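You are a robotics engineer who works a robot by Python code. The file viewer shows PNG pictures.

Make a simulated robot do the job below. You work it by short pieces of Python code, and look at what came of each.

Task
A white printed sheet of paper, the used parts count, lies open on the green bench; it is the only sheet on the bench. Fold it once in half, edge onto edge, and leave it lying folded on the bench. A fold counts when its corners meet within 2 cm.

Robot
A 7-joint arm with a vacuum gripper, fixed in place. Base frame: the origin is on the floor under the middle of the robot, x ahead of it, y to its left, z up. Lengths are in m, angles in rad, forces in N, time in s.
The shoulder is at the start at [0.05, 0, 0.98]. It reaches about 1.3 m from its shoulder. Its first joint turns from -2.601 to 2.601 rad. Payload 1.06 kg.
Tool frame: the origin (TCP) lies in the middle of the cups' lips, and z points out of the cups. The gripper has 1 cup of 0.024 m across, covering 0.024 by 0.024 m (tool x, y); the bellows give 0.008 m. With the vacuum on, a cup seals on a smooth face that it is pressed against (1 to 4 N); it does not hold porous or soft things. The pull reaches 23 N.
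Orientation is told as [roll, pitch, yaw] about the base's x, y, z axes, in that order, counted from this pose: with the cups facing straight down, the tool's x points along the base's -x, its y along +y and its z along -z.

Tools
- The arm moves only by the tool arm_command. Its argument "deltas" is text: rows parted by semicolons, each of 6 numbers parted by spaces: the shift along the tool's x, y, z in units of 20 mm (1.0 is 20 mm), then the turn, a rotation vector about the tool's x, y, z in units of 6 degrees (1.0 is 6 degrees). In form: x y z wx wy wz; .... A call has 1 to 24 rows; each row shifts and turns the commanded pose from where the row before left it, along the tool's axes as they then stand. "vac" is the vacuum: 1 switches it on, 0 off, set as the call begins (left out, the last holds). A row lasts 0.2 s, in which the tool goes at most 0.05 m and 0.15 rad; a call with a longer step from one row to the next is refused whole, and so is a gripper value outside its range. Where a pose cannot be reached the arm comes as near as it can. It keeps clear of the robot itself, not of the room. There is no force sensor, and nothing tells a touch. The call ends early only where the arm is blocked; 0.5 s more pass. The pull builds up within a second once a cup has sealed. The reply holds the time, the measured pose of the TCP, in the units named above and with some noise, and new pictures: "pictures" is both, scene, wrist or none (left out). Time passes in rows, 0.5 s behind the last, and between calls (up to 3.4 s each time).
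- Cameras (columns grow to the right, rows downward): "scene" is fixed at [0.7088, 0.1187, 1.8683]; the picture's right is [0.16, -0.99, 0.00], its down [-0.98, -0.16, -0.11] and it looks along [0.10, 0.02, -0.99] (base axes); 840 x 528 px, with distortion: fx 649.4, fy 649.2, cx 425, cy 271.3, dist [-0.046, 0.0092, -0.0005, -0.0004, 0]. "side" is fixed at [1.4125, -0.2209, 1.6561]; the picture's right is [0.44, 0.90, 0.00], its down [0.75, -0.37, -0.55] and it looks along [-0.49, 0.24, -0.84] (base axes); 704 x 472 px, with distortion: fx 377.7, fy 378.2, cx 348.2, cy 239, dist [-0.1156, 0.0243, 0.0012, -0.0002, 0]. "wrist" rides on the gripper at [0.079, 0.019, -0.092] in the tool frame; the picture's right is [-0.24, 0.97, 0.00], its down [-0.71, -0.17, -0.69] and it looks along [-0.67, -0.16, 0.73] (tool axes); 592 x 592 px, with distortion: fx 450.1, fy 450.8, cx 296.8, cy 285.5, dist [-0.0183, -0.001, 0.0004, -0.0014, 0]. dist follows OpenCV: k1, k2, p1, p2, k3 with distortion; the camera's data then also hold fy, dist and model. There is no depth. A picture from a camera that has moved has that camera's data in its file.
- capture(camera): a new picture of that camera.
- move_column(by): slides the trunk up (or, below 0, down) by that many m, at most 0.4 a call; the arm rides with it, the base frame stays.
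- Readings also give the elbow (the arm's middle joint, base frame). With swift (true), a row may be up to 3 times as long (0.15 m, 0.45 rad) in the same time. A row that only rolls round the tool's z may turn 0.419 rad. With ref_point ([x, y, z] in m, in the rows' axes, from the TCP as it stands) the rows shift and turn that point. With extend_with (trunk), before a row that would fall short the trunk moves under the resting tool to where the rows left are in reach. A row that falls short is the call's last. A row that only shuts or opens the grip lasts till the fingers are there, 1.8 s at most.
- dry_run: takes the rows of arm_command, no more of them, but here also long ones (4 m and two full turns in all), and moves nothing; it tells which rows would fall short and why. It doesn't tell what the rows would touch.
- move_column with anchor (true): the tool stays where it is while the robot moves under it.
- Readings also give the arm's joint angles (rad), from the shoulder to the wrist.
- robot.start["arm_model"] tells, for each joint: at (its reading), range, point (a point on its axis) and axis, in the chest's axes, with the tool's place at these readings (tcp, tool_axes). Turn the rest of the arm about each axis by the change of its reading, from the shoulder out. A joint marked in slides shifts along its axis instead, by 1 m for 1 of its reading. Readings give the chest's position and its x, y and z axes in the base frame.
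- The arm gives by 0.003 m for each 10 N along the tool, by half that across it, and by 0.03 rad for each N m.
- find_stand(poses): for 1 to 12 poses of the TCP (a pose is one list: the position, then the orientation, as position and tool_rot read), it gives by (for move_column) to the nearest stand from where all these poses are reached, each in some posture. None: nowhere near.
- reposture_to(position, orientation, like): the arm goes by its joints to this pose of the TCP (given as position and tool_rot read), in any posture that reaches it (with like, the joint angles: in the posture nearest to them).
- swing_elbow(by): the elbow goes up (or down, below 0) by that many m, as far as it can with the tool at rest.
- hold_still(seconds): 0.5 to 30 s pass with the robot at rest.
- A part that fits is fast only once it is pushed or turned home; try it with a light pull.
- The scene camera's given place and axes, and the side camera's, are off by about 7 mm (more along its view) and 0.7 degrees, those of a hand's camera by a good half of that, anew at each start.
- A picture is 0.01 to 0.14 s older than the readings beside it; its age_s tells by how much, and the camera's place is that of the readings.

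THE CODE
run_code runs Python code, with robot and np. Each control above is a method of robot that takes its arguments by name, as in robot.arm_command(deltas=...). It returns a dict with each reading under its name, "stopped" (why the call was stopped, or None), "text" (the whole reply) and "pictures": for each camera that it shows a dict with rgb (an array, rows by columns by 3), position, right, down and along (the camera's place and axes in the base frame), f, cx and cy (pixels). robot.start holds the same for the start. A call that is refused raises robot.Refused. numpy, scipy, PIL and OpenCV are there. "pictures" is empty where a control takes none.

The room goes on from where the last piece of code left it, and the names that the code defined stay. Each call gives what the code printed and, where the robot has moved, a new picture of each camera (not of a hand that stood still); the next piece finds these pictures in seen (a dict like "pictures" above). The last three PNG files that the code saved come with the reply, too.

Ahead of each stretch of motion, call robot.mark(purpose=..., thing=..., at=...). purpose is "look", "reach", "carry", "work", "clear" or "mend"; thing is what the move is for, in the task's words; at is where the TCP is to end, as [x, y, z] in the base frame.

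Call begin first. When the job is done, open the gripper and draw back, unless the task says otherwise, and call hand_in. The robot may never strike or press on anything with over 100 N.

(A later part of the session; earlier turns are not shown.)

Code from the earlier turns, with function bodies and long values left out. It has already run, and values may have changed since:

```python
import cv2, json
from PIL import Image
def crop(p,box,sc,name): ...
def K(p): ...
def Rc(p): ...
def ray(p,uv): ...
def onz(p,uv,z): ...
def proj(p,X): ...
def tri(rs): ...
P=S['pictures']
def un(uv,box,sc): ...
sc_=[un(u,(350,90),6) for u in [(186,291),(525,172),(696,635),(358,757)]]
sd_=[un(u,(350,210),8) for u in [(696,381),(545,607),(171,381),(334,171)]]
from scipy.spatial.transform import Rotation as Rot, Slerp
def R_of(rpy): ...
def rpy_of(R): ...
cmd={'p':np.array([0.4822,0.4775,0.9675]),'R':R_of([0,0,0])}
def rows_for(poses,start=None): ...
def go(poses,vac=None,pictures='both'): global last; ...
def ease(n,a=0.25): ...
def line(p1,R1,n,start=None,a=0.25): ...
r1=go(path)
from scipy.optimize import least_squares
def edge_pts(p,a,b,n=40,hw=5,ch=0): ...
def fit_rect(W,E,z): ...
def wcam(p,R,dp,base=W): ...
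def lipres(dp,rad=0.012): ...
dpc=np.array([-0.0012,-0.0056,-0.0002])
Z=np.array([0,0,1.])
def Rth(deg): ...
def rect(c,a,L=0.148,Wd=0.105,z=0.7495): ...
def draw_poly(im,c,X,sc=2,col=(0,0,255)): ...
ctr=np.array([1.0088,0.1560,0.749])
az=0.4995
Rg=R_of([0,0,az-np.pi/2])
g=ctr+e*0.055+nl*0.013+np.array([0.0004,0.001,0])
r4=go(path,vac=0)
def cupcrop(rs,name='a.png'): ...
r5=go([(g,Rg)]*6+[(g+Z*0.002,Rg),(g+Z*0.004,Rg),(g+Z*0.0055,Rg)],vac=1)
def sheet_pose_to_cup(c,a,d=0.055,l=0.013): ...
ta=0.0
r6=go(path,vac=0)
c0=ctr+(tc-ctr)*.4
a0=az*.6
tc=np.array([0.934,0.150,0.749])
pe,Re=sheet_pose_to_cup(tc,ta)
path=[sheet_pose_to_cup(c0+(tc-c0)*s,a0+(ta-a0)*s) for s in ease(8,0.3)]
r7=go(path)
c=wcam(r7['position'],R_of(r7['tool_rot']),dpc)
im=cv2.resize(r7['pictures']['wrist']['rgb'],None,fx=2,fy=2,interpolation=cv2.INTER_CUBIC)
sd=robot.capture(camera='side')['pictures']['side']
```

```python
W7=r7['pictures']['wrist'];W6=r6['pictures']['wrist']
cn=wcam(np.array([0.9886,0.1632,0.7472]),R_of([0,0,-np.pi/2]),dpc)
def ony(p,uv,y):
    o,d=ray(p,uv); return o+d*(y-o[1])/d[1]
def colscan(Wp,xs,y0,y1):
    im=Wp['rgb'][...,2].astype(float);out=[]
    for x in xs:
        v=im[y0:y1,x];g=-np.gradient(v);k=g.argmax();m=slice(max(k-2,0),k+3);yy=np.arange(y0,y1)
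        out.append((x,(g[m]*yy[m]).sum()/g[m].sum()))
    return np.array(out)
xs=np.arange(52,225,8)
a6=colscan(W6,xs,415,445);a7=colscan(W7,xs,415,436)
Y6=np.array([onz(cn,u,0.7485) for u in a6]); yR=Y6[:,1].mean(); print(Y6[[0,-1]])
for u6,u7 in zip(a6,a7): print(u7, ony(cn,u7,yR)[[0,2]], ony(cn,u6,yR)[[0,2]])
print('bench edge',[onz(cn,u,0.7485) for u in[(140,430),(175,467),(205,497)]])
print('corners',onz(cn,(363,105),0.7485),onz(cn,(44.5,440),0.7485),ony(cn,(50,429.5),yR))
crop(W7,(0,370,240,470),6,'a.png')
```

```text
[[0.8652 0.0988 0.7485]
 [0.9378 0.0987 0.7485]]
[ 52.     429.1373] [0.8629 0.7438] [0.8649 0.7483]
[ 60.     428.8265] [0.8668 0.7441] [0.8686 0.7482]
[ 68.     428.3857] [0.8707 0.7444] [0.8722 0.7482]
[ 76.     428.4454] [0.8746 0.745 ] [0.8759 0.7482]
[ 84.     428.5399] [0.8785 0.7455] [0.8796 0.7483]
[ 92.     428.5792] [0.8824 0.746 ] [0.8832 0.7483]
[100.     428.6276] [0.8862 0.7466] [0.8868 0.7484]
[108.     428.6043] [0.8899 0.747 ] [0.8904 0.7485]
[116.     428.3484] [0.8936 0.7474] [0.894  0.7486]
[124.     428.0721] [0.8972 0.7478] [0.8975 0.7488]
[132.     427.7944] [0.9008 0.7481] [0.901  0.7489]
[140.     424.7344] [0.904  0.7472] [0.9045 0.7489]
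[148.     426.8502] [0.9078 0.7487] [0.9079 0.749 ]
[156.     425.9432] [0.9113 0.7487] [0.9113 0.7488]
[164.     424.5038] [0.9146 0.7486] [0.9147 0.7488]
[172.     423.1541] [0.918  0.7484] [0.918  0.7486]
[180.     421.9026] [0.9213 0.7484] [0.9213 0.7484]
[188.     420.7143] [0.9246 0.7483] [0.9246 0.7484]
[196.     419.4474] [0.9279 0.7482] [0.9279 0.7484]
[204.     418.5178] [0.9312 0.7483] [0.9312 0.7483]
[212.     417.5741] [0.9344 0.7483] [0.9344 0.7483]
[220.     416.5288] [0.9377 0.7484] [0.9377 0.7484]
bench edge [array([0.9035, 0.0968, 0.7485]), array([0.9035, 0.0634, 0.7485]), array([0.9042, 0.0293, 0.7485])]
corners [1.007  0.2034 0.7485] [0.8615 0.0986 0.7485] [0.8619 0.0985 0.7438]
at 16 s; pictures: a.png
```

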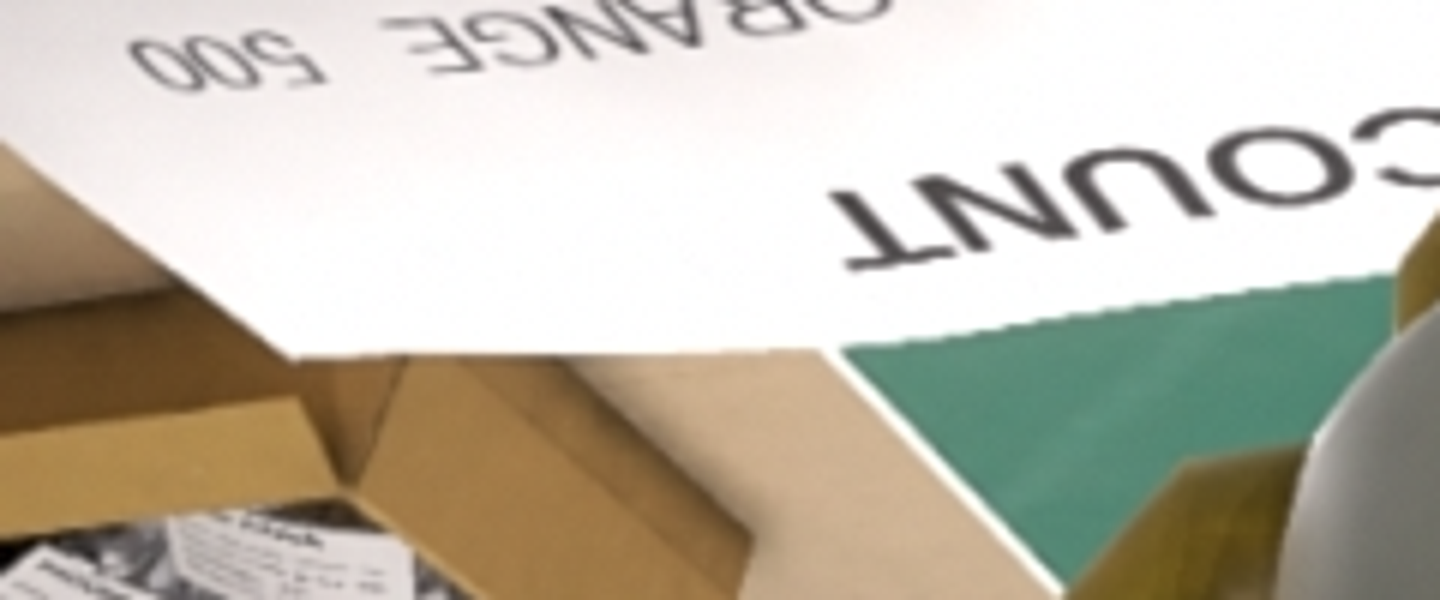

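```python
import time
def sim(traj,T,Lg,mub,mup,N=8,yield_=None,x0=0.8615,stop=None,dt=2.5e-4,rec=40,edge=0.9035):
    # traj(t)->(x,z,pitch) arrays [B]; pitch = nose-down angle; z above the bench
    B=len(Lg);L=0.148;D=L/N;M=1.24e-3;w=M*9.81/L;EI=w*Lg**3
    m=np.full(N+1,M/N);m[[0,-1]]/=2
    X=np.zeros((B,N+1,2));X[...,0]=x0+np.arange(N+1)*D;V=np.zeros_like(X)
    rest=np.zeros((B,N-1));k=(EI/D)[:,None]
    ns=int(round(D/0.002));f=np.arange(N*ns+1)/ns;Wm=np.zeros((len(f),N+1))
    for j,v in enumerate(f):
        i=min(int(v),N-1);Wm[j,i]=1-(v-i);Wm[j,i+1]=v-i
    sb=np.zeros((B,N+1));sp=np.zeros((B,len(f)));ks=250.;kc=40.;out=[];n=int(T/dt);prev=None
    for it in range(n+1):
        t=it*dt;F=np.zeros_like(X);F[...,1]-=m*9.81
        d=X[:,1:]-X[:,:-1];l=np.hypot(d[...,0],d[...,1]);u=d/l[...,None];dv=V[:,1:]-V[:,:-1]
        fs=(ks*(l-D)+0.02*(dv*u).sum(-1))[...,None]*u
        th=np.arctan2(u[:,:-1,0]*u[:,1:,1]-u[:,:-1,1]*u[:,1:,0],(u[:,:-1]*u[:,1:]).sum(-1))
        th=np.where(th>2.0,th-2*np.pi,th)
        if yield_ is not None: rest=np.clip(rest,th-yield_[:,None],th+yield_[:,None])
        Mo=np.zeros((B,N+1));Mo[:,1:-1]=k*(th-rest)
        fb=((Mo[:,:-1]-Mo[:,1:])/l)[...,None]*np.stack([-u[...,1],u[...,0]],-1)
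        F[:,:-1]+=fs+fb;F[:,1:]-=fs+fb
        Nn=np.where(X[...,0]>edge-0.004,np.maximum(0,-X[...,1]*kc*2-0.02*V[...,1]*(X[...,1]<0)),0)*(X[...,1]>-0.004)
        sb=np.clip(sb+V[...,0]*dt*kc,-mub[:,None]*Nn,mub[:,None]*Nn);F[...,1]+=Nn;F[...,0]-=sb
        if stop is not None: F[...,0]-=np.maximum(0,X[...,0]-stop)*kc*(X[...,1]<0.01)
        cx,cz,pt=traj(t);a=np.stack([np.cos(pt),-np.sin(pt)],-1)[:,None];b=np.stack([np.sin(pt),np.cos(pt)],-1)[:,None]
        Pp=Wm@X-np.stack([cx,cz],-1)[:,None];la=(Pp*a).sum(-1);lb=(Pp*b).sum(-1)
        qa=la-np.clip(la,-0.05,-0.001);hw=np.where(la>-0.008,0.011,0.011);qb=lb-np.clip(lb,-hw,hw);dist=np.hypot(qa,qb)+1e-9
        Np=np.maximum(0,0.0018-dist)*kc*0.6;na=qa/dist;nb=qb/dist
        if prev is None: prev=(la,lb)
        ds=-(la-prev[0])*nb+(lb-prev[1])*na;prev=(la,lb)
        sp=np.clip(sp+ds*kc*0.6,-mup[:,None]*Np,mup[:,None]*Np)
        Fp=(Np*na+sp*nb)[...,None]*a+(Np*nb-sp*na)[...,None]*b
        F+=Wm.T@Fp
        V+=dt*(F/m[:,None]-V*6);X+=V*dt
        if it%(n//rec)==0: out.append((t,X.copy(),np.stack([cx,cz,pt],-1),(Np*f*D).sum(1)/(Np.sum(1)+1e-12),Fp.sum(1),th.copy()))
    return out
def plot(out,idx,name,labels=None,step=2,cols=4):
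    sc=1900;w=440;h=330;rows=(len(idx)+cols-1)//cols;im=np.full((rows*h,cols*w,3),255,np.uint8)
    for n,i in enumerate(idx):
        ox=(n%cols)*w;oy=(n//cols)*h
        T_=lambda P:np.stack([ox+(P[...,0]-0.85)*sc,oy+h-40-P[...,1]*sc],-1).astype(np.int32)
        cv2.polylines(im,[T_(np.array([[0.9035,-.02],[0.9035,0],[1.08,0]]))],False,(0,150,0),1)
        for j,o in enumerate(out[::step]):
            s=j/len(out[::step]);col=(int(255*s),0,int(255*(1-s)))
            cv2.polylines(im,[T_(o[1][i])],False,col,1,cv2.LINE_AA)
            cx,cz,pt=o[2][i];b=np.array([np.sin(pt),np.cos(pt)])
            cv2.polylines(im,[T_(np.array([cx,cz])+np.outer([-.012,.012],b))],False,(200,160,0),2)
        if labels: cv2.putText(im,labels[i],(ox+5,oy+15),0,.45,(0,0,0))
    Image.fromarray(im).save(name)
def make_traj(keys): # keys [B,K,3], uniform in time
    def tr(t,T):
        K_=keys.shape[1];s=min(max(t/T,0),1)*(K_-1);i=min(int(s),K_-2);v=keys[:,i]*(1-(s-i))+keys[:,i+1]*(s-i);return v[:,0],v[:,1],v[:,2]
    return tr
def plan(s0,alpha,xf=1.0095):
    Rr=0.148-s0-0.003;ks_=[];al=np.radians(alpha)
    ks_.append((0.8615+s0,-0.024,0))
    for a in np.linspace(0,al,8): ks_.append((xf-Rr*np.cos(a),Rr*np.sin(a)-0.013,0))
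    p0=np.array(ks_[-1][:2]);p1=np.array([xf-s0-0.012,0.004])
    for s in np.linspace(0,1,13)[1:]:
        pt=np.radians(90)*np.clip((s-0.25)/0.7,0,1);p=p0+(p1-p0)*s;ks_.append((p[0],p[1],pt))
    return ks_
import itertools
cs=list(itertools.product([0.012,0.022],[40,50,60],[0.055,0.07],[0.3,0.45,0.6],[0.8,1.2]))
keys=np.array([plan(c[0],c[1]) for c in cs]);A=np.array(cs);tr=make_traj(keys)
t0=time.time();out=sim(lambda t:tr(t-0.1,3.0),3.2,A[:,2],A[:,3],A[:,4]);print(time.time()-t0)
Xe=out[-1][1]
for c,x,s in zip(cs,Xe,out[-1][3]): print(c,'far',round(x[-1,0],3),'near',x[0].round(3),'s',round(s,3))
plot(out,list(range(0,36,3)),'a.png',[str(c) for c in cs])
```

```text
12.792576551437378
(0.012, 40, 0.055, 0.3, 0.8) far 1.067 near [ 0.919 -0.   ] s 0.0
(0.012, 40, 0.055, 0.3, 1.2) far 1.146 near [0.998 0.001] s 0.0
(0.012, 40, 0.055, 0.45, 0.8) far 1.146 near [0.998 0.   ] s 0.0
(0.012, 40, 0.055, 0.45, 1.2) far 1.145 near [0.998 0.012] s 0.0
(0.012, 40, 0.055, 0.6, 0.8) far 0.954 near [ 1.083 -0.   ] s 0.102
(0.012, 40, 0.055, 0.6, 1.2) far 0.998 near [ 1.142 -0.   ] s 0.148
(0.012, 40, 0.07, 0.3, 0.8) far 1.14 near [ 0.992 -0.   ] s 0.0
(0.012, 40, 0.07, 0.3, 1.2) far 1.146 near [0.998 0.   ] s 0.0
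(0.012, 40, 0.07, 0.45, 0.8) far 1.146 near [0.998 0.001] s 0.0
(0.012, 40, 0.07, 0.45, 1.2) far 1.146 near [0.998 0.006] s 0.0
(0.012, 40, 0.07, 0.6, 0.8) far 1.146 near [0.998 0.007] s 0.0
(0.012, 40, 0.07, 0.6, 1.2) far 1.145 near [0.998 0.012] s 0.0
(0.012, 50, 0.055, 0.3, 0.8) far 1.071 near [ 0.923 -0.   ] s 0.0
(0.012, 50, 0.055, 0.3, 1.2) far 1.078 near [ 0.93 -0.  ] s 0.0
(0.012, 50, 0.055, 0.45, 0.8) far 1.085 near [ 0.937 -0.   ] s 0.0
(0.012, 50, 0.055, 0.45, 1.2) far 1.146 near [0.998 0.007] s 0.0
(0.012, 50, 0.055, 0.6, 0.8) far 1.009 near [ 0.982 -0.   ] s 0.009
(0.012, 50, 0.055, 0.6, 1.2) far 1.094 near [0.946 0.012] s 0.039
(0.012, 50, 0.07, 0.3, 0.8) far 1.14 near [ 0.992 -0.   ] s 0.0
(0.012, 50, 0.07, 0.3, 1.2) far 1.146 near [ 0.998 -0.   ] s 0.0
(0.012, 50, 0.07, 0.45, 0.8) far 1.146 near [0.998 0.001] s 0.0
(0.012, 50, 0.07, 0.45, 1.2) far 1.146 near [0.998 0.006] s 0.0
(0.012, 50, 0.07, 0.6, 0.8) far 1.145 near [0.998 0.01 ] s 0.0
(0.012, 50, 0.07, 0.6, 1.2) far 1.144 near [0.998 0.015] s 0.0
(0.012, 60, 0.055, 0.3, 0.8) far 1.037 near [ 0.889 -0.   ] s 0.0
(0.012, 60, 0.055, 0.3, 1.2) far 1.085 near [ 0.937 -0.   ] s 0.0
(0.012, 60, 0.055, 0.45, 0.8) far 1.012 near [ 0.865 -0.004] s 0.0
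(0.012, 60, 0.055, 0.45, 1.2) far 1.145 near [0.998 0.01 ] s 0.0
(0.012, 60, 0.055, 0.6, 0.8) far 1.003 near [ 0.857 -0.015] s 0.0
(0.012, 60, 0.055, 0.6, 1.2) far 0.88 near [ 1.008 -0.   ] s 0.0
(0.012, 60, 0.07, 0.3, 0.8) far 1.141 near [ 0.993 -0.   ] s 0.0
(0.012, 60, 0.07, 0.3, 1.2) far 1.145 near [0.997 0.   ] s 0.0
(0.012, 60, 0.07, 0.45, 0.8) far 1.146 near [ 0.998 -0.   ] s 0.0
(0.012, 60, 0.07, 0.45, 1.2) far 1.145 near [0.998 0.013] s 0.0
(0.012, 60, 0.07, 0.6, 0.8) far 1.144 near [0.998 0.014] s 0.0
(0.012, 60, 0.07, 0.6, 1.2) far 1.144 near [0.998 0.017] s 0.0
(0.022, 40, 0.055, 0.3, 0.8) far 1.137 near [0.989 0.002] s 0.0
(0.022, 40, 0.055, 0.3, 1.2) far 1.135 near [0.988 0.011] s 0.0
(0.022, 40, 0.055, 0.45, 0.8) far 1.133 near [0.988 0.018] s 0.0
(0.022, 40, 0.055, 0.45, 1.2) far 1.131 near [0.988 0.024] s 0.0
(0.022, 40, 0.055, 0.6, 0.8) far 1.131 near [0.988 0.025] s 0.0
(0.022, 40, 0.055, 0.6, 1.2) far 1.131 near [0.988 0.026] s 0.0
(0.022, 40, 0.07, 0.3, 0.8) far 1.133 near [ 0.985 -0.   ] s 0.0
(0.022, 40, 0.07, 0.3, 1.2) far 1.137 near [0.989 0.001] s 0.0
(0.022, 40, 0.07, 0.45, 0.8) far 1.136 near [0.988 0.001] s 0.0
(0.022, 40, 0.07, 0.45, 1.2) far 1.134 near [0.988 0.015] s 0.0
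(0.022, 40, 0.07, 0.6, 0.8) far 1.134 near [0.988 0.015] s 0.0
(0.022, 40, 0.07, 0.6, 1.2) far 1.132 near [0.988 0.024] s 0.0
(0.022, 50, 0.055, 0.3, 0.8) far 1.085 near [ 0.937 -0.   ] s 0.0
(0.022, 50, 0.055, 0.3, 1.2) far 1.135 near [0.988 0.012] s 0.0
(0.022, 50, 0.055, 0.45, 0.8) far 1.133 near [0.988 0.016] s 0.0
(0.022, 50, 0.055, 0.45, 1.2) far 1.132 near [0.988 0.023] s 0.0
(0.022, 50, 0.055, 0.6, 0.8) far 0.938 near [ 0.964 -0.   ] s 0.005
(0.022, 50, 0.055, 0.6, 1.2) far 0.854 near [0.965 0.002] s 0.0
(0.022, 50, 0.07, 0.3, 0.8) far 1.133 near [ 0.985 -0.   ] s 0.0
(0.022, 50, 0.07, 0.3, 1.2) far 1.137 near [0.989 0.001] s 0.0
(0.022, 50, 0.07, 0.45, 0.8) far 1.136 near [0.988 0.002] s 0.0
(0.022, 50, 0.07, 0.45, 1.2) far 1.134 near [0.988 0.014] s 0.0
(0.022, 50, 0.07, 0.6, 0.8) far 1.133 near [0.988 0.019] s 0.0
(0.022, 50, 0.07, 0.6, 1.2) far 1.132 near [0.988 0.026] s 0.0
(0.022, 60, 0.055, 0.3, 0.8) far 1.092 near [ 0.944 -0.   ] s 0.0
(0.022, 60, 0.055, 0.3, 1.2) far 1.135 near [0.988 0.012] s 0.0
(0.022, 60, 0.055, 0.45, 0.8) far 1.134 near [0.988 0.016] s 0.0
(0.022, 60, 0.055, 0.45, 1.2) far 1.131 near [0.988 0.024] s 0.0
(0.022, 60, 0.055, 0.6, 0.8) far 0.874 near [0.969 0.003] s 0.001
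(0.022, 60, 0.055, 0.6, 1.2) far 0.83 near [0.969 0.003] s 0.0
(0.022, 60, 0.07, 0.3, 0.8) far 1.134 near [ 0.986 -0.   ] s 0.0
(0.022, 60, 0.07, 0.3, 1.2) far 1.136 near [0.988 0.   ] s 0.0
(0.022, 60, 0.07, 0.45, 0.8) far 1.136 near [0.988 0.002] s 0.0
(0.022, 60, 0.07, 0.45, 1.2) far 1.133 near [0.988 0.02 ] s 0.0
(0.022, 60, 0.07, 0.6, 0.8) far 1.127 near [0.988 0.038] s 0.0
(0.022, 60, 0.07, 0.6, 1.2) far 1.13 near [0.988 0.031] s 0.0
at 16 s; pictures: a.png
```

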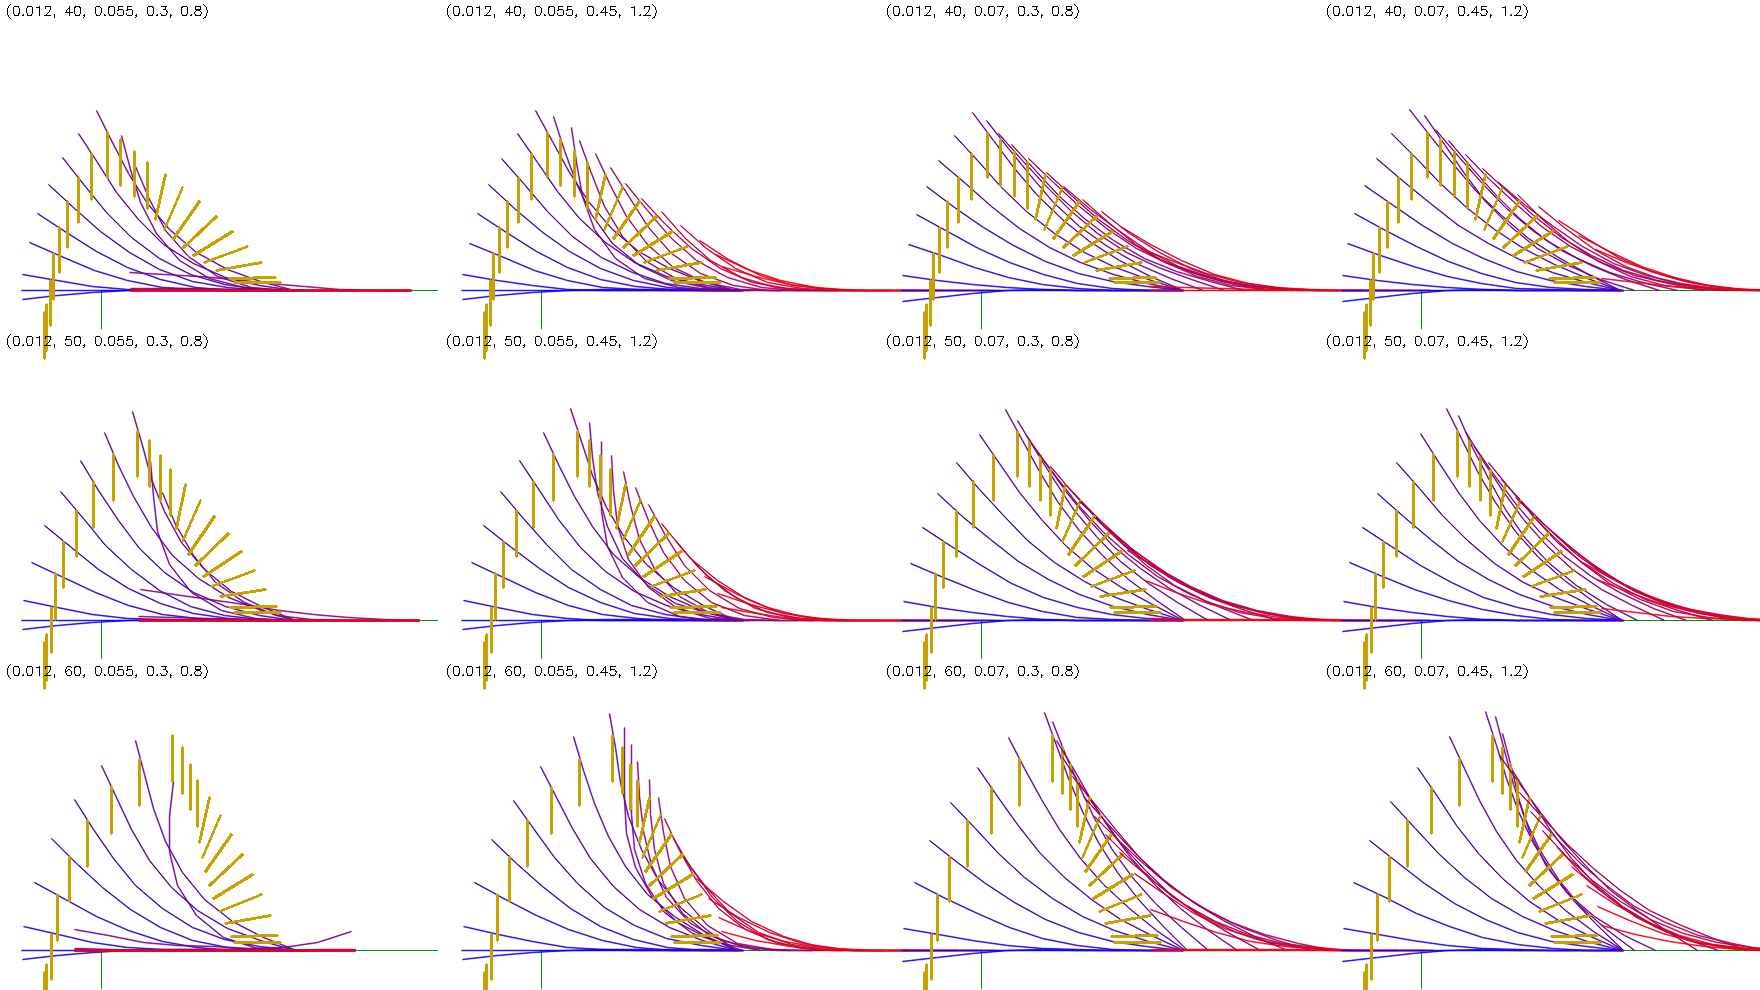

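```python
true_c=rect(np.array([1.0088,0.1560]),0.4995,z=0.7502)
def refit(p,uv,X,edge):
    def mk(x):
        c=dict(p);RR=Rot.from_rotvec(x[:3]).as_matrix()@Rc(p);c['right'],c['down'],c['along']=RR.T;c['position']=p['position']+x[3:];return c
    def res(x):
        c=mk(x);return np.r_[((proj(c,X)-uv)/0.3).ravel(),[(onz(c,u,0.75)[0]-0.9035)/0.002 for u in edge],x[:3]/0.012,x[3:]/0.007]
    s=least_squares(res,np.zeros(6));print(s.x,np.round(s.fun,1));return mk(s.x)
CS=refit(P['scene'],np.array(sc_),true_c,[(0,161),(350,215),(510,241),(838,294)])
CD=refit(P['side'],np.array(sd_),true_c,[(350,243),(433,210),(200,304)])
crop(P['scene'],(225,0,415,195),6,'a.png')
crop(P['side'],(420,190,580,345),7,'b.png')
```

```text
[-0.0095  0.0018 -0.0047  0.0027 -0.0028 -0.0056] [ 1.1 -1.2 -0.4  0.8  0.3  1.3 -1.  -0.4 -0.1  0.1 -0.6 -1.4 -0.8  0.1
 -0.4  0.4 -0.4 -0.8]
[ 0.0038 -0.0076  0.002  -0.0027  0.0055 -0.0079] [-0.2  0.4 -0.2 -0.5  0.6 -0.7  0.   1.3 -0.1  1.1 -0.1  0.3 -0.6  0.2
 -0.4  0.8 -1.1]
at 16 s; pictures: a.png, b.png
```

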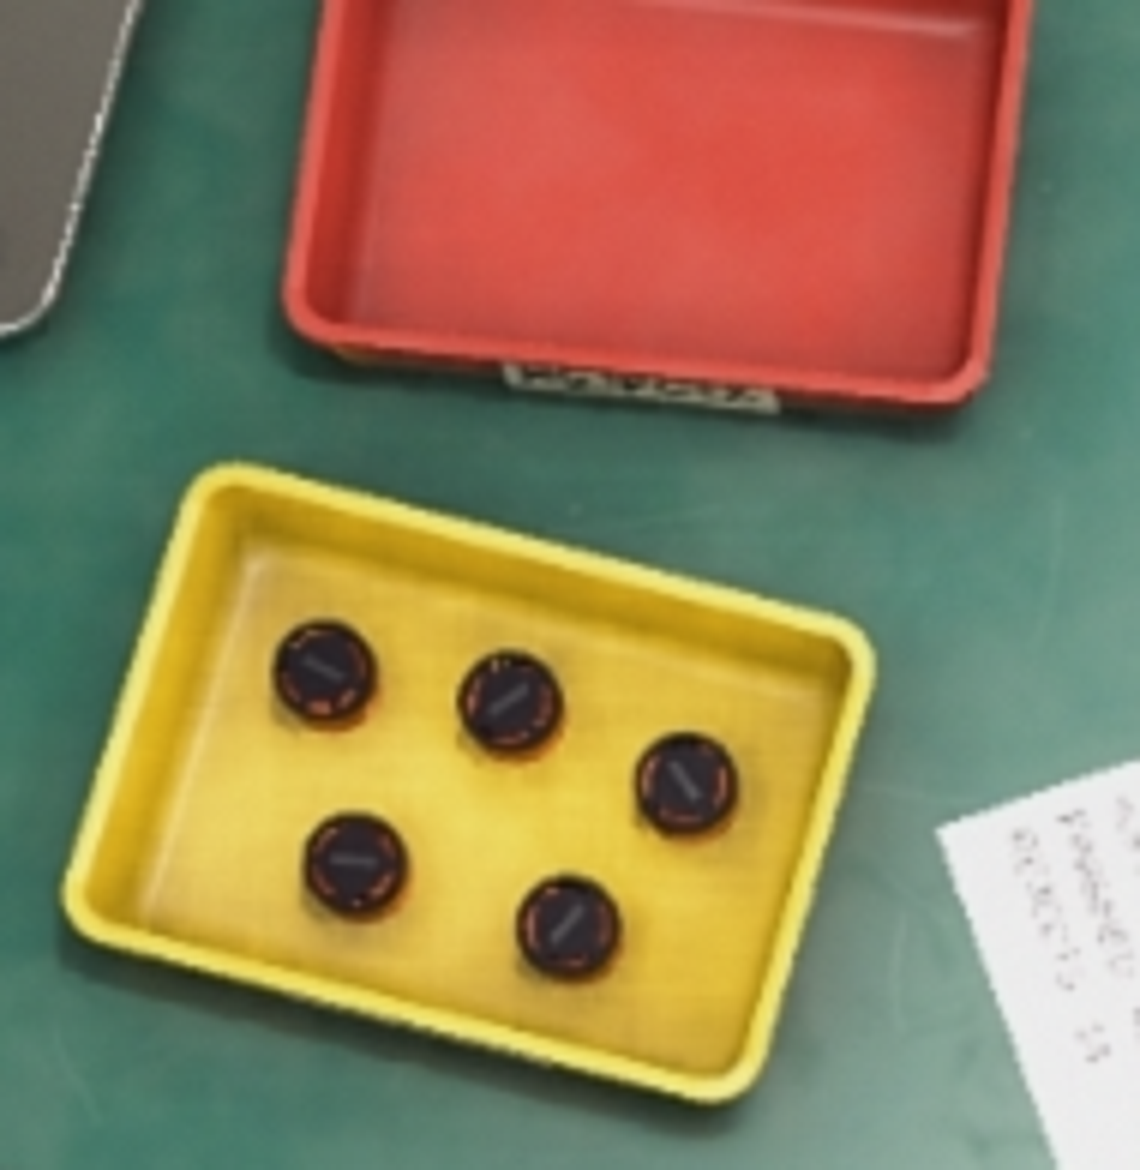

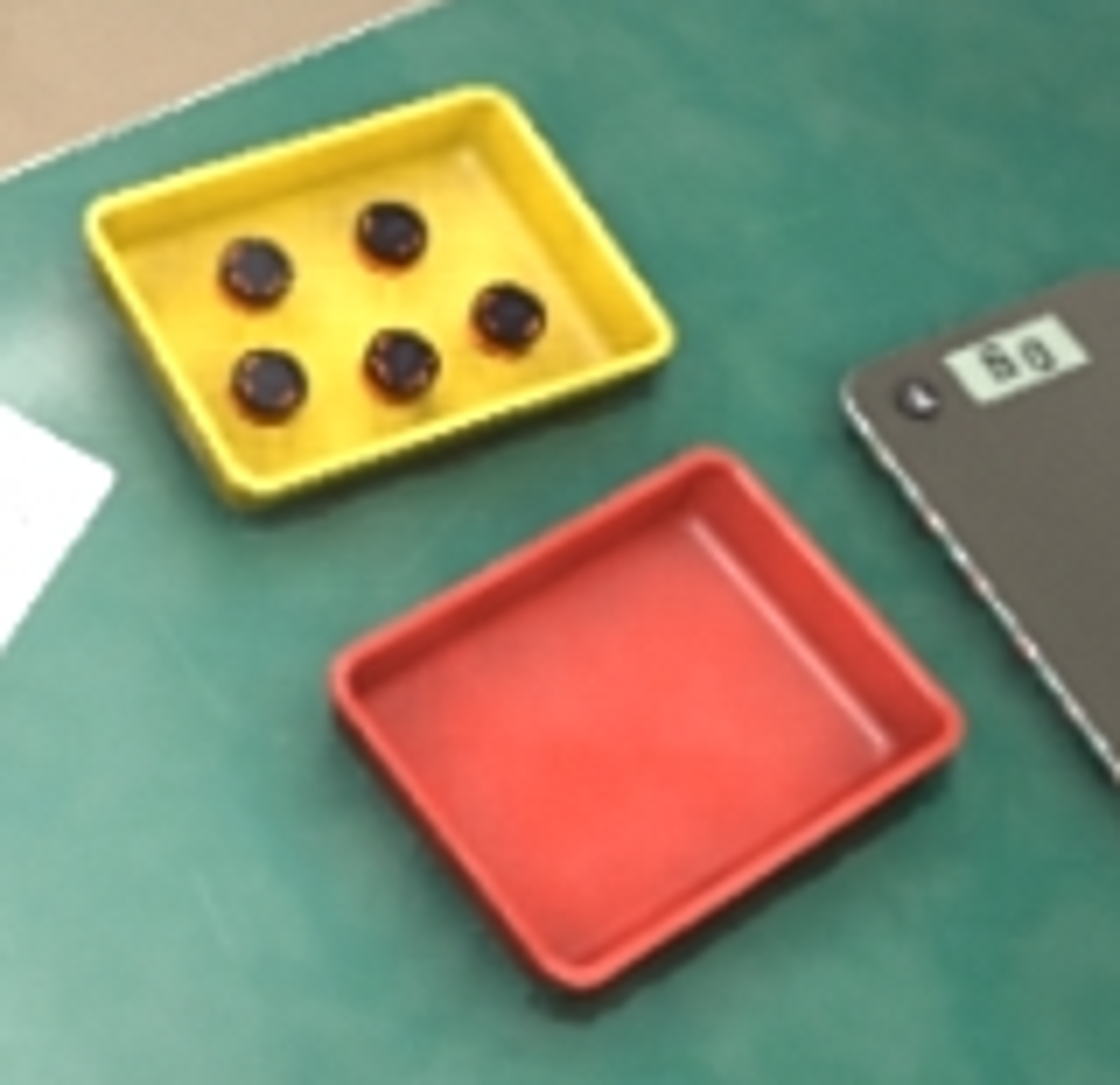

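```python
us=lambda u:un(u,(225,0),6); ud=lambda u:un(u,(420,190),7)
for nm,a,b in [('Y backleft',(207,480),(668,343)),('Y backright',(860,637),(243,488)),('Y frontright',(740,1090),(92,218)),('Y frontleft',(78,922),(490,92)),('R frontleft',(298,325),(712,454)),('R frontright',(972,382),(338,682)),('cap',(686,783),(269,383)),('cap',(323,670),(509,316)),('Yfloor bl',(245,560),(600,365))]:
    X,er=tri([ray(CS,us(a)),ray(CD,ud(b))]);print(nm,X,np.round(er,4))
for z in(0.78,0.79):
    print(z,[onz(CD,ud(u),z) for u in[(712,454),(338,682),(578,985),(957,728)]])
print('floor',[onz(CD,ud(u),0.753) for u in[(692,520),(888,750)]],[onz(CS,us(u),0.753) for u in[(358,320),(975,35),(640,2)]])
print('outer base front',[onz(CS,us(u),0.75) for u in[(340,357),(500,378),(790,408),(940,418)]])
print('rim front',[onz(CS,us(u),0.788) for u in[(340,347),(500,365),(790,392),(940,402)]])
for p_ in ([1.15,0.33,0.753],[1.19,0.33,0.753],[1.23,0.35,0.753]):
    print(p_,np.hypot(p_[0]-.05,p_[1]),robot.dry_run(deltas=' '.join('%.3f'%v for v in np.r_[cmd['R'].T@(np.array(p_)-cmd['p'])/0.02,0,0,0]))['text'])
```

```text
Y backleft [1.1082 0.4588 0.7817] [0.001 0.001]
Y backright [1.0893 0.2629 0.7843] [0.0025 0.0025]
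Y frontright [0.9553 0.2773 0.7823] [0.0004 0.0004]
Y frontleft [0.9735 0.4708 0.7823] [0.0008 0.0008]
R frontleft [1.1576 0.4407 0.783 ] [0.0015 0.0015]
R frontright [1.1717 0.246  0.7837] [0.0001 0.0001]
cap [1.0458 0.3095 0.7646] [0.0011 0.0011]
cap [1.0626 0.4196 0.7647] [0.0014 0.0014]
Yfloor bl [1.0948 0.4502 0.7528] [0.0033 0.0033]
0.78 [array([1.1562, 0.4414, 0.78  ]), array([1.1707, 0.2481, 0.78  ]), array([1.3048, 0.2573, 0.78  ]), array([1.2919, 0.4502, 0.78  ])]
0.79 [array([1.1591, 0.4338, 0.79  ]), array([1.1734, 0.2427, 0.79  ]), array([1.306 , 0.2518, 0.79  ]), array([1.2933, 0.4425, 0.79  ])]
floor [array([1.1688, 0.4341, 0.753 ]), array([1.2827, 0.4394, 0.753 ])] [array([1.1754, 0.4337, 0.753 ]), array([1.2932, 0.2667, 0.753 ]), array([1.2878, 0.3681, 0.753 ])]
outer base front [array([1.1644, 0.4377, 0.75  ]), array([1.1653, 0.3893, 0.75  ]), array([1.1695, 0.3022, 0.75  ]), array([1.1734, 0.2576, 0.75  ])]
rim front [array([1.1519, 0.4273, 0.788 ]), array([1.1536, 0.3806, 0.788 ]), array([1.1586, 0.2967, 0.788 ]), array([1.1624, 0.2536, 0.788 ])]
[1.15, 0.33, 0.753] 1.1484337159801603 would fall short: row 1 (row 1: joint 3, 4 at its end (1 is at the shoulder); short by 0.042 m and 0.0 rad; no clear posture reaches the last pose from here; with extend_with the robot looks for a place from which the rows are in reach)
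[1.19, 0.33, 0.753] 1.1868024266911488 would fall short: row 1 (row 1: joint 3, 4 at its end (1 is at the shoulder); short by 0.082 m and 0.0 rad; no clear posture reaches the last pose from here; with extend_with the robot looks for a place from which the rows are in reach)
[1.23, 0.35, 0.753] 1.2308127396155761 would fall short: row 1 (row 1: joint 3, 4 at its end (1 is at the shoulder); short by 0.128 m and 0.0 rad; no clear posture reaches the last pose from here; with extend_with the robot looks for a place from which the rows are in reach)
at 16 s; pictures: scene, wrist, side
```

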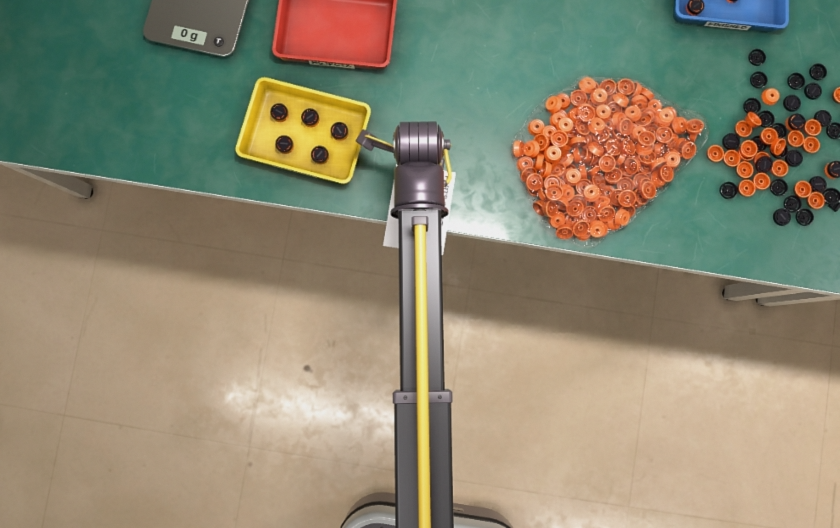

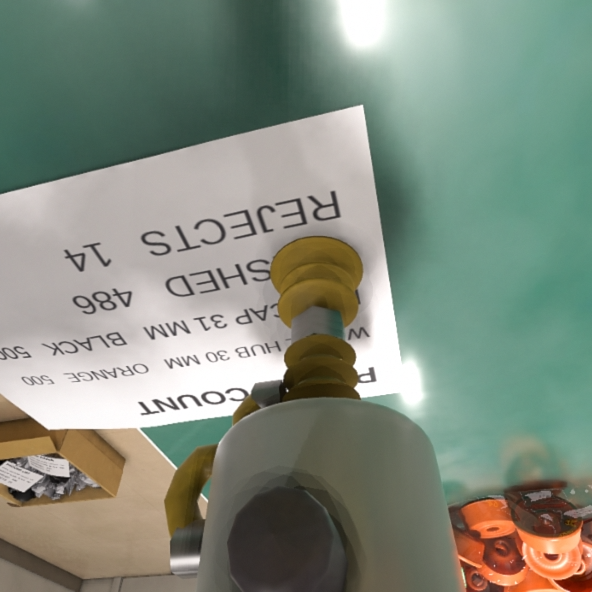

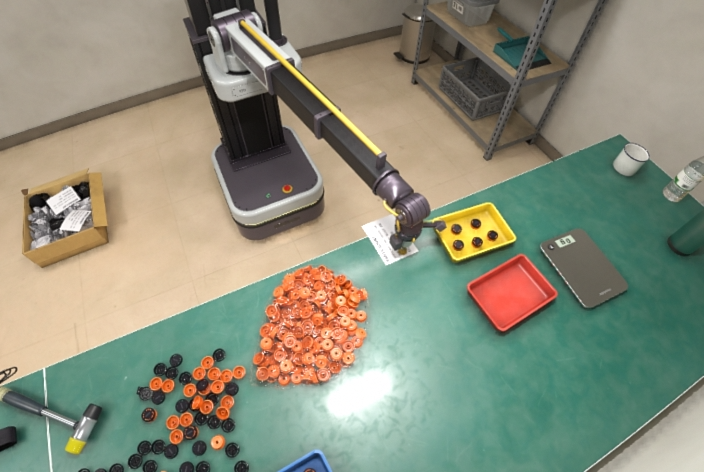

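```python
def sim2(traj,T,Lg,mup,yl,N=8,x0=0.8615,ov=0.008,dt=2.5e-4,rec=48,edge=0.9035,mub=0.4,clamp=True):
    B=len(Lg);L=0.148;D=L/N;M=1.24e-3;w=M*9.81/L;EI=w*Lg**3
    m=np.full(N+1,M/N);m[[0,-1]]/=2
    X=np.zeros((B,N+1,2));X[...,0]=x0+np.arange(N+1)*D;V=np.zeros_like(X)
    rest=np.zeros((B,N-1));k=(EI/D)[:,None]
    ns=int(round(D/0.0017));f=np.arange(N*ns+1)/ns;Wm=np.zeros((len(f),N+1))
    for j,v in enumerate(f):
        i=min(int(v),N-1);Wm[j,i]=1-(v-i);Wm[j,i+1]=v-i
    WT=Wm.T.copy();xc=x0+L-ov;wa=np.array([xc+0.002,0.004]);wb=np.array([xc-0.009,0.030]);wd=wb-wa;half=len(f)//2
    sb=np.zeros((B,N+1));sp=np.zeros((B,len(f)));ks=250.;kc=40.;kp=18.;out=[];n=int(T/dt);prev=None
    for it in range(n+1):
        t=it*dt;F=np.zeros_like(X);F[...,1]-=m*9.81
        d=X[:,1:]-X[:,:-1];l=np.hypot(d[...,0],d[...,1]);u=d/l[...,None];dv=V[:,1:]-V[:,:-1]
        fs=(ks*(l-D)+0.02*(dv*u).sum(-1))[...,None]*u
        th=np.arctan2(u[:,:-1,0]*u[:,1:,1]-u[:,:-1,1]*u[:,1:,0],(u[:,:-1]*u[:,1:]).sum(-1))
        th=np.where(th<-2.0,th+2*np.pi,th)
        rest=np.clip(rest,th-yl[:,None],th+yl[:,None])
        Mo=np.zeros((B,N+1));Mo[:,1:-1]=k*(th-rest)
        fb=((Mo[:,:-1]-Mo[:,1:])/l)[...,None]*np.stack([-u[...,1],u[...,0]],-1)
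        F[:,:-1]+=fs+fb;F[:,1:]-=fs+fb
        Nn=np.where(X[...,0]>edge-0.004,np.maximum(0,-X[...,1]*kc*4-0.03*V[...,1]*(X[...,1]<0)),0)*(X[...,1]>-0.004)
        sb=np.clip(sb+V[...,0]*dt*kc,-mub*Nn,mub*Nn);F[...,1]+=Nn;F[...,0]-=sb
        if clamp: F[:,-2,1]-=np.maximum(0,X[:,-2,1]-0.001)*kc
        cx,cz,pt=traj(t);ca=np.cos(pt)[:,None];sa=np.sin(pt)[:,None]
        px=X[...,0]@WT;pz=X[...,1]@WT;dx=px-cx[:,None];dz=pz-cz[:,None];la=dx*ca-dz*sa;lb=dx*sa+dz*ca
        qa=la-np.clip(la,-0.012,-0.002);qb=lb-np.clip(lb,-0.010,0.010);dist=np.hypot(qa,qb)+1e-9
        Np=np.maximum(0,0.0028-dist)*kp;Np[:,int(len(f)*.62):]=0;na=qa/dist;nb=qb/dist
        if prev is None: prev=(la,lb)
        ds=-(la-prev[0])*nb+(lb-prev[1])*na;prev=(la,lb)
        sp=np.clip(sp+ds*kp,-mup[:,None]*Np,mup[:,None]*Np)
        fa=Np*na+sp*nb;fb_=Np*nb-sp*na;fx=fa*ca+fb_*sa;fz=-fa*sa+fb_*ca
        Fp=np.stack([fx.sum(1),fz.sum(1)],-1)
        ex=px[:,:half]-wa[0];ez=pz[:,:half]-wa[1];s=np.clip((ex*wd[0]+ez*wd[1])/(wd@wd),0,1);ex-=s*wd[0];ez-=s*wd[1];dd=np.hypot(ex,ez)+1e-9
        Nw=np.maximum(0,0.003-dd)*kp/dd;fx[:,:half]+=Nw*ex;fz[:,:half]+=Nw*ez
        F[...,0]+=fx@Wm;F[...,1]+=fz@Wm
        V+=dt*(F/m[:,None]-V*10);V[:,-1]=0;X+=V*dt
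        if it%(n//rec)==0: out.append((t,X.copy(),np.stack([cx,cz,pt],-1),(Np*f*D).sum(1)/(Np.sum(1)+1e-12),Fp,th.copy(),rest.copy(),(Nw*dd).sum(1)))
    return out
from scipy.special import ellipk,ellipe
def chord(al): mm=np.sin(al/2)**2; return 2*ellipe(mm)/ellipk(mm)-1
def plan2(s0,xa,ha,xb,hb,xf=1.0095,K_=8):
    # top rim along an arc up to (xa,ha); then TCP to (xb,hb), then down, pitching to vertical
    ks_=[(0.8615+s0,-0.024,0)];x1=0.8615+s0
    for s in np.linspace(0,1,K_): ks_.append((x1+(xa-x1)*(1-np.cos(s*1.2))/(1-np.cos(1.2)),ha*np.sin(s*1.2)/np.sin(1.2)-0.012,0))
    p0=np.array(ks_[-1][:2]);p1=np.array([xb,hb]);p2=np.array([xf-s0-0.012-0.006,0.003])
    for s in np.linspace(0,1,8)[1:]: p=p0+(p1-p0)*s;ks_.append((p[0],p[1],np.radians(65)*s))
    for s in np.linspace(0,1,7)[1:]: p=p1+(p2-p1)*s;ks_.append((p[0],p[1],np.radians(65+25*min(1,s*1.5))))
    return ks_
def plot2(out,idx,name,labels,step=3,cols=4):
    plot(out,idx,name,labels,step,cols)
    im=np.array(Image.open(name));sc=1900;w=440;h=330
    for n in range(len(idx)):
        ox=(n%cols)*w;oy=(n//cols)*h;Pp=np.array([[1.06,0.001],[1.0015,0.001],[0.9925,0.030],[0.9895,0.033]])
        cv2.polylines(im,[np.stack([ox+(Pp[:,0]-.85)*sc,oy+h-40-Pp[:,1]*sc],-1).astype(np.int32)],False,(0,0,0),2)
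    Image.fromarray(im).save(name)
pl=[(0.018,0.925,0.07,0.955,0.035),(0.018,0.945,0.075,0.965,0.035),(0.028,0.925,0.06,0.95,0.03),(0.028,0.945,0.07,0.955,0.03)]
cs=list(itertools.product(range(4),[0.055,0.07],[0.5,0.8,1.2],[0.35,0.7,3.]))
A=np.array(cs);keys=np.array([plan2(*pl[c[0]]) for c in cs]);tr=make_traj(keys)
t0=time.time();out=sim2(lambda t:tr(t-0.1,3.0),3.2,A[:,1],A[:,2],A[:,3]);print(time.time()-t0)
for i,c in enumerate(cs): print(c,'tip',out[-1][1][i,0].round(3),'s',[round(out[j][3][i]*1000) for j in (10,18,26,34,42,48)],'th',np.degrees(out[-1][5][i]).round())
idx=[i for i,c in enumerate(cs) if c[1]==0.07 and c[3]==0.7]
plot2(out,idx,'a.png',[str(c) for c in cs],cols=3)
```

```text
9.455190181732178
(0, 0.055, 0.5, 0.35) tip [0.993 0.022] s [17, 19, 19, 27, 29, 25] th [-66. -17.   5. 176.   2.  -0.  -0.]
(0, 0.055, 0.5, 0.7) tip [0.995 0.021] s [17, 19, 27, 27, 30, 24] th [-63. -19.  12. 172.   3.  -0.  -0.]
(0, 0.055, 0.5, 3.0) tip [ 1.003 -0.   ] s [17, 19, 32, 35, 40, 40] th [ -8. -27.  67. 135.  14.  -1.  -0.]
(0, 0.055, 0.8, 0.35) tip [0.993 0.022] s [17, 19, 19, 27, 29, 25] th [-66. -18.   5. 176.   3.  -0.  -0.]
(0, 0.055, 0.8, 0.7) tip [ 1.004 -0.   ] s [17, 19, 27, 30, 41, 41] th [ -5. -24.  64. 144.   1.  -0.  -0.]
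(0, 0.055, 0.8, 3.0) tip [ 1.003 -0.   ] s [17, 19, 31, 35, 40, 40] th [ -8. -27.  67. 136.  13.  -1.  -0.]
(0, 0.055, 1.2, 0.35) tip [0.993 0.022] s [17, 19, 19, 25, 28, 25] th [-67. -17.   5. 176.   2.  -0.  -0.]
(0, 0.055, 1.2, 0.7) tip [ 1.003 -0.   ] s [17, 20, 27, 30, 40, 41] th [ -5. -24.  65. 144.   1.  -0.  -0.]
(0, 0.055, 1.2, 3.0) tip [ 1.003 -0.   ] s [17, 20, 31, 35, 40, 40] th [ -8. -27.  67. 136.  13.  -1.  -0.]
(0, 0.07, 0.5, 0.35) tip [0.988 0.059] s [18, 23, 38, 53, 64, 63] th [  0.  -5. -80.  -5. 176.   1.  -0.]
(0, 0.07, 0.5, 0.7) tip [ 0.864 -0.015] s [18, 23, 52, 80, 90, 0] th [-1. -2. -8. -7. -2.  1.  2.]
(0, 0.07, 0.5, 3.0) tip [ 0.864 -0.015] s [18, 23, 52, 80, 90, 0] th [-1. -2. -8. -7. -2.  1.  2.]
(0, 0.07, 0.8, 0.35) tip [0.994 0.023] s [18, 21, 21, 27, 29, 25] th [-61. -21.   7. 175.   5.   0.  -0.]
(0, 0.07, 0.8, 0.7) tip [ 1.004 -0.   ] s [18, 21, 27, 26, 0, 41] th [ -7. -18.  58. 146.   2.  -1.  -0.]
(0, 0.07, 0.8, 3.0) tip [ 1.003 -0.   ] s [18, 21, 30, 35, 39, 38] th [-12. -23.  67. 130.  21.  -1.  -1.]
(0, 0.07, 1.2, 0.35) tip [0.994 0.023] s [18, 21, 21, 25, 29, 25] th [-61. -21.   7. 174.   5.   0.  -0.]
(0, 0.07, 1.2, 0.7) tip [ 1.004 -0.   ] s [18, 21, 27, 26, 42, 41] th [ -7. -19.  59. 146.   2.  -1.  -0.]
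(0, 0.07, 1.2, 3.0) tip [ 1.004 -0.   ] s [18, 21, 30, 34, 39, 40] th [-10. -24.  62. 134.  19.  -1.  -1.]
(1, 0.055, 0.5, 0.35) tip [0.993 0.023] s [18, 39, 30, 25, 26, 25] th [-66. -27.   7. 168.  18.  -0.   0.]
(1, 0.055, 0.5, 0.7) tip [0.995 0.022] s [18, 40, 41, 31, 24, 24] th [-63. -19.  11. 173.   3.  -0.  -0.]
(1, 0.055, 0.5, 3.0) tip [ 0.995 -0.   ] s [18, 40, 42, 41, 29, 31] th [-19. -14.  96. 116.   3.  -1.  -0.]
(1, 0.055, 0.8, 0.35) tip [0.993 0.023] s [18, 39, 30, 27, 27, 28] th [-66. -30.   8. 166.  21.  -0.   0.]
(1, 0.055, 0.8, 0.7) tip [1.006 0.002] s [18, 40, 40, 30, 23, 43] th [-11. -16.  47. 154.   1.  -0.  -0.]
(1, 0.055, 0.8, 3.0) tip [ 0.999 -0.   ] s [18, 40, 41, 40, 29, 35] th [-13. -25.  84. 125.  10.  -1.  -0.]
(1, 0.055, 1.2, 0.35) tip [0.993 0.023] s [18, 39, 31, 25, 27, 29] th [-67. -30.   8. 165.  22.  -0.   0.]
(1, 0.055, 1.2, 0.7) tip [1.004 0.002] s [18, 40, 39, 30, 23, 42] th [-11. -20.  56. 149.   1.  -0.  -0.]
(1, 0.055, 1.2, 3.0) tip [ 1.001 -0.   ] s [18, 40, 40, 40, 29, 38] th [-10. -27.  78. 130.  11.  -1.  -0.]
(1, 0.07, 0.5, 0.35) tip [0.988 0.059] s [20, 31, 36, 51, 61, 63] th [  0.  -5. -80.  -5. 176.   1.  -0.]
(1, 0.07, 0.5, 0.7) tip [ 1.011 -0.   ] s [20, 35, 41, 46, 0, 47] th [ -3.  -9.   4. 162.  27.  -0.  -0.]
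(1, 0.07, 0.5, 3.0) tip [ 0.865 -0.013] s [20, 35, 41, 48, 56, 0] th [ -3. -18.  -1.  -4.  -2.  -9.   3.]
(1, 0.07, 0.8, 0.35) tip [0.991 0.028] s [19, 40, 31, 30, 29, 37] th [-57. -52.  -4. 159.  43.   0.  -0.]
(1, 0.07, 0.8, 0.7) tip [ 1.01 -0.  ] s [19, 40, 41, 31, 32, 45] th [ -2.  -5.  11. 166.  12.   0.  -0.]
(1, 0.07, 0.8, 3.0) tip [ 1.006 -0.   ] s [19, 40, 42, 41, 43, 40] th [-14. -20.  56. 130.  29.  -0.  -1.]
(1, 0.07, 1.2, 0.35) tip [0.993 0.024] s [19, 40, 31, 26, 27, 31] th [-63. -35.   6. 164.  27.  -0.  -0.]
(1, 0.07, 1.2, 0.7) tip [ 1.011 -0.   ] s [19, 40, 40, 30, 0, 46] th [ -3.  -5.   8. 166.  15.   0.  -0.]
(1, 0.07, 1.2, 3.0) tip [ 1.005 -0.   ] s [19, 40, 40, 40, 41, 40] th [-11. -22.  59. 133.  24.  -1.  -1.]
(2, 0.055, 0.5, 0.35) tip [0.992 0.034] s [27, 29, 33, 39, 40, 39] th [-12. -55.  -5. 172.  14.  -0.   0.]
(2, 0.055, 0.5, 0.7) tip [0.992 0.034] s [27, 29, 32, 35, 38, 36] th [-22. -43.  -2. 176.   1.  -0.  -0.]
(2, 0.055, 0.5, 3.0) tip [ 1.003 -0.   ] s [27, 29, 34, 39, 45, 48] th [ -3. -25.  62. 145.   3.  -2.  -0.]
(2, 0.055, 0.8, 0.35) tip [0.992 0.034] s [27, 29, 30, 37, 41, 40] th [-12. -55.  -6. 172.  15.  -0.   0.]
(2, 0.055, 0.8, 0.7) tip [0.992 0.034] s [27, 29, 32, 31, 37, 36] th [-22. -44.  -2. 176.   1.  -0.  -0.]
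(2, 0.055, 0.8, 3.0) tip [ 1.003 -0.   ] s [27, 29, 34, 39, 45, 49] th [ -1. -26.  57. 149.   3.  -2.  -0.]
(2, 0.055, 1.2, 0.35) tip [0.992 0.035] s [27, 29, 30, 37, 41, 42] th [-11. -56.  -8. 172.  16.  -0.   0.]
(2, 0.055, 1.2, 0.7) tip [ 1.008 -0.   ] s [27, 29, 32, 31, 46, 53] th [  0. -12.  23. 168.   1.  -0.  -0.]
(2, 0.055, 1.2, 3.0) tip [ 1.004 -0.   ] s [27, 29, 34, 39, 45, 49] th [ -2. -24.  54. 151.   3.  -2.  -0.]
(2, 0.07, 0.5, 0.35) tip [0.866 0.013] s [28, 36, 58, 74, 91, 90] th [ -1.  -3.  -6. -10. -13.  -5.  24.]
(2, 0.07, 0.5, 0.7) tip [0.865 0.016] s [28, 36, 58, 76, 91, 90] th [ -1.  -3.  -6. -10. -12.   3.  16.]
(2, 0.07, 0.5, 3.0) tip [0.865 0.016] s [28, 36, 58, 76, 91, 90] th [ -1.  -3.  -6. -10. -12.   3.  16.]
(2, 0.07, 0.8, 0.35) tip [0.992 0.035] s [28, 31, 34, 39, 42, 43] th [-10. -55.  -7. 171.  16.  -1.   0.]
(2, 0.07, 0.8, 0.7) tip [0.992 0.034] s [28, 31, 34, 33, 38, 37] th [-21. -42.  -2. 175.   2.  -1.  -0.]
(2, 0.07, 0.8, 3.0) tip [0.947 0.085] s [28, 31, 34, 40, 43, 90] th [-2. 33. 38. 38. -6. -3. 18.]
(2, 0.07, 1.2, 0.35) tip [0.992 0.035] s [28, 31, 31, 37, 41, 44] th [-10. -55.  -7. 171.  16.  -1.  -0.]
(2, 0.07, 1.2, 0.7) tip [0.992 0.033] s [28, 31, 33, 32, 40, 38] th [-23. -46.   9. 171.   2.  -1.  -0.]
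(2, 0.07, 1.2, 3.0) tip [0.866 0.006] s [28, 31, 34, 40, 43, 90] th [  0.  -4. -10. -13. -12.   4.  15.]
(3, 0.055, 0.5, 0.35) tip [1.007 0.066] s [28, 33, 39, 57, 70, 70] th [  1.   3. -14. -48. 176.   0.  -0.]
(3, 0.055, 0.5, 0.7) tip [0.991 0.033] s [28, 43, 41, 33, 35, 34] th [-24. -43.  -1. 176.   1.  -0.  -0.]
(3, 0.055, 0.5, 3.0) tip [0.992 0.027] s [28, 43, 44, 46, 42, 51] th [-39. -43.  27. 164.   4.  -2.  -0.]
(3, 0.055, 0.8, 0.35) tip [0.992 0.035] s [28, 33, 36, 47, 60, 48] th [-10. -55. -23. 172.  36.  -6.  -2.]
(3, 0.055, 0.8, 0.7) tip [0.991 0.033] s [28, 43, 42, 33, 35, 34] th [-25. -43.  -1. 176.   1.  -0.  -0.]
(3, 0.055, 0.8, 3.0) tip [ 1.004 -0.   ] s [28, 43, 44, 45, 43, 49] th [ -2. -24.  54. 150.   3.  -2.  -0.]
(3, 0.055, 1.2, 0.35) tip [0.992 0.035] s [28, 33, 36, 45, 63, 48] th [-10. -54. -29. 172.  39.  -5.  -2.]
(3, 0.055, 1.2, 0.7) tip [0.991 0.033] s [28, 43, 41, 32, 39, 34] th [-26. -47.   8. 173.   1.  -0.  -0.]
(3, 0.055, 1.2, 3.0) tip [ 1.004 -0.   ] s [28, 43, 44, 45, 43, 49] th [ -1. -25.  51. 152.   3.  -2.  -0.]
(3, 0.07, 0.5, 0.35) tip [1.009 0.067] s [29, 39, 41, 58, 70, 71] th [  0.   1. -13. -43. 171.   0.  -0.]
(3, 0.07, 0.5, 0.7) tip [0.865 0.016] s [29, 40, 61, 83, 90, 90] th [ -1.  -3.  -6. -10. -12.   3.  16.]
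(3, 0.07, 0.5, 3.0) tip [0.865 0.016] s [29, 40, 61, 83, 90, 90] th [ -1.  -3.  -6. -10. -12.   3.  16.]
(3, 0.07, 0.8, 0.35) tip [1.008 0.067] s [29, 34, 40, 57, 70, 71] th [  0.   1. -13. -43. 172.   0.  -0.]
(3, 0.07, 0.8, 0.7) tip [0.992 0.033] s [29, 39, 41, 35, 35, 35] th [-23. -41.  -1. 175.   2.  -1.  -0.]
(3, 0.07, 0.8, 3.0) tip [0.992 0.031] s [29, 39, 42, 46, 42, 46] th [-30. -47.  20. 163.   7.  -3.  -1.]
(3, 0.07, 1.2, 0.35) tip [0.992 0.035] s [29, 34, 36, 47, 57, 53] th [ -8. -58. -18. 170.  36.  -9.  -2.]
(3, 0.07, 1.2, 0.7) tip [0.992 0.033] s [29, 42, 40, 34, 35, 34] th [-24. -41.  -1. 176.   2.  -1.  -0.]
(3, 0.07, 1.2, 3.0) tip [0.86 0.  ] s [29, 42, 43, 44, 41, 0] th [ 1. -7.  1.  4. -1. -1.  1.]
at 16 s; pictures: a.png
```

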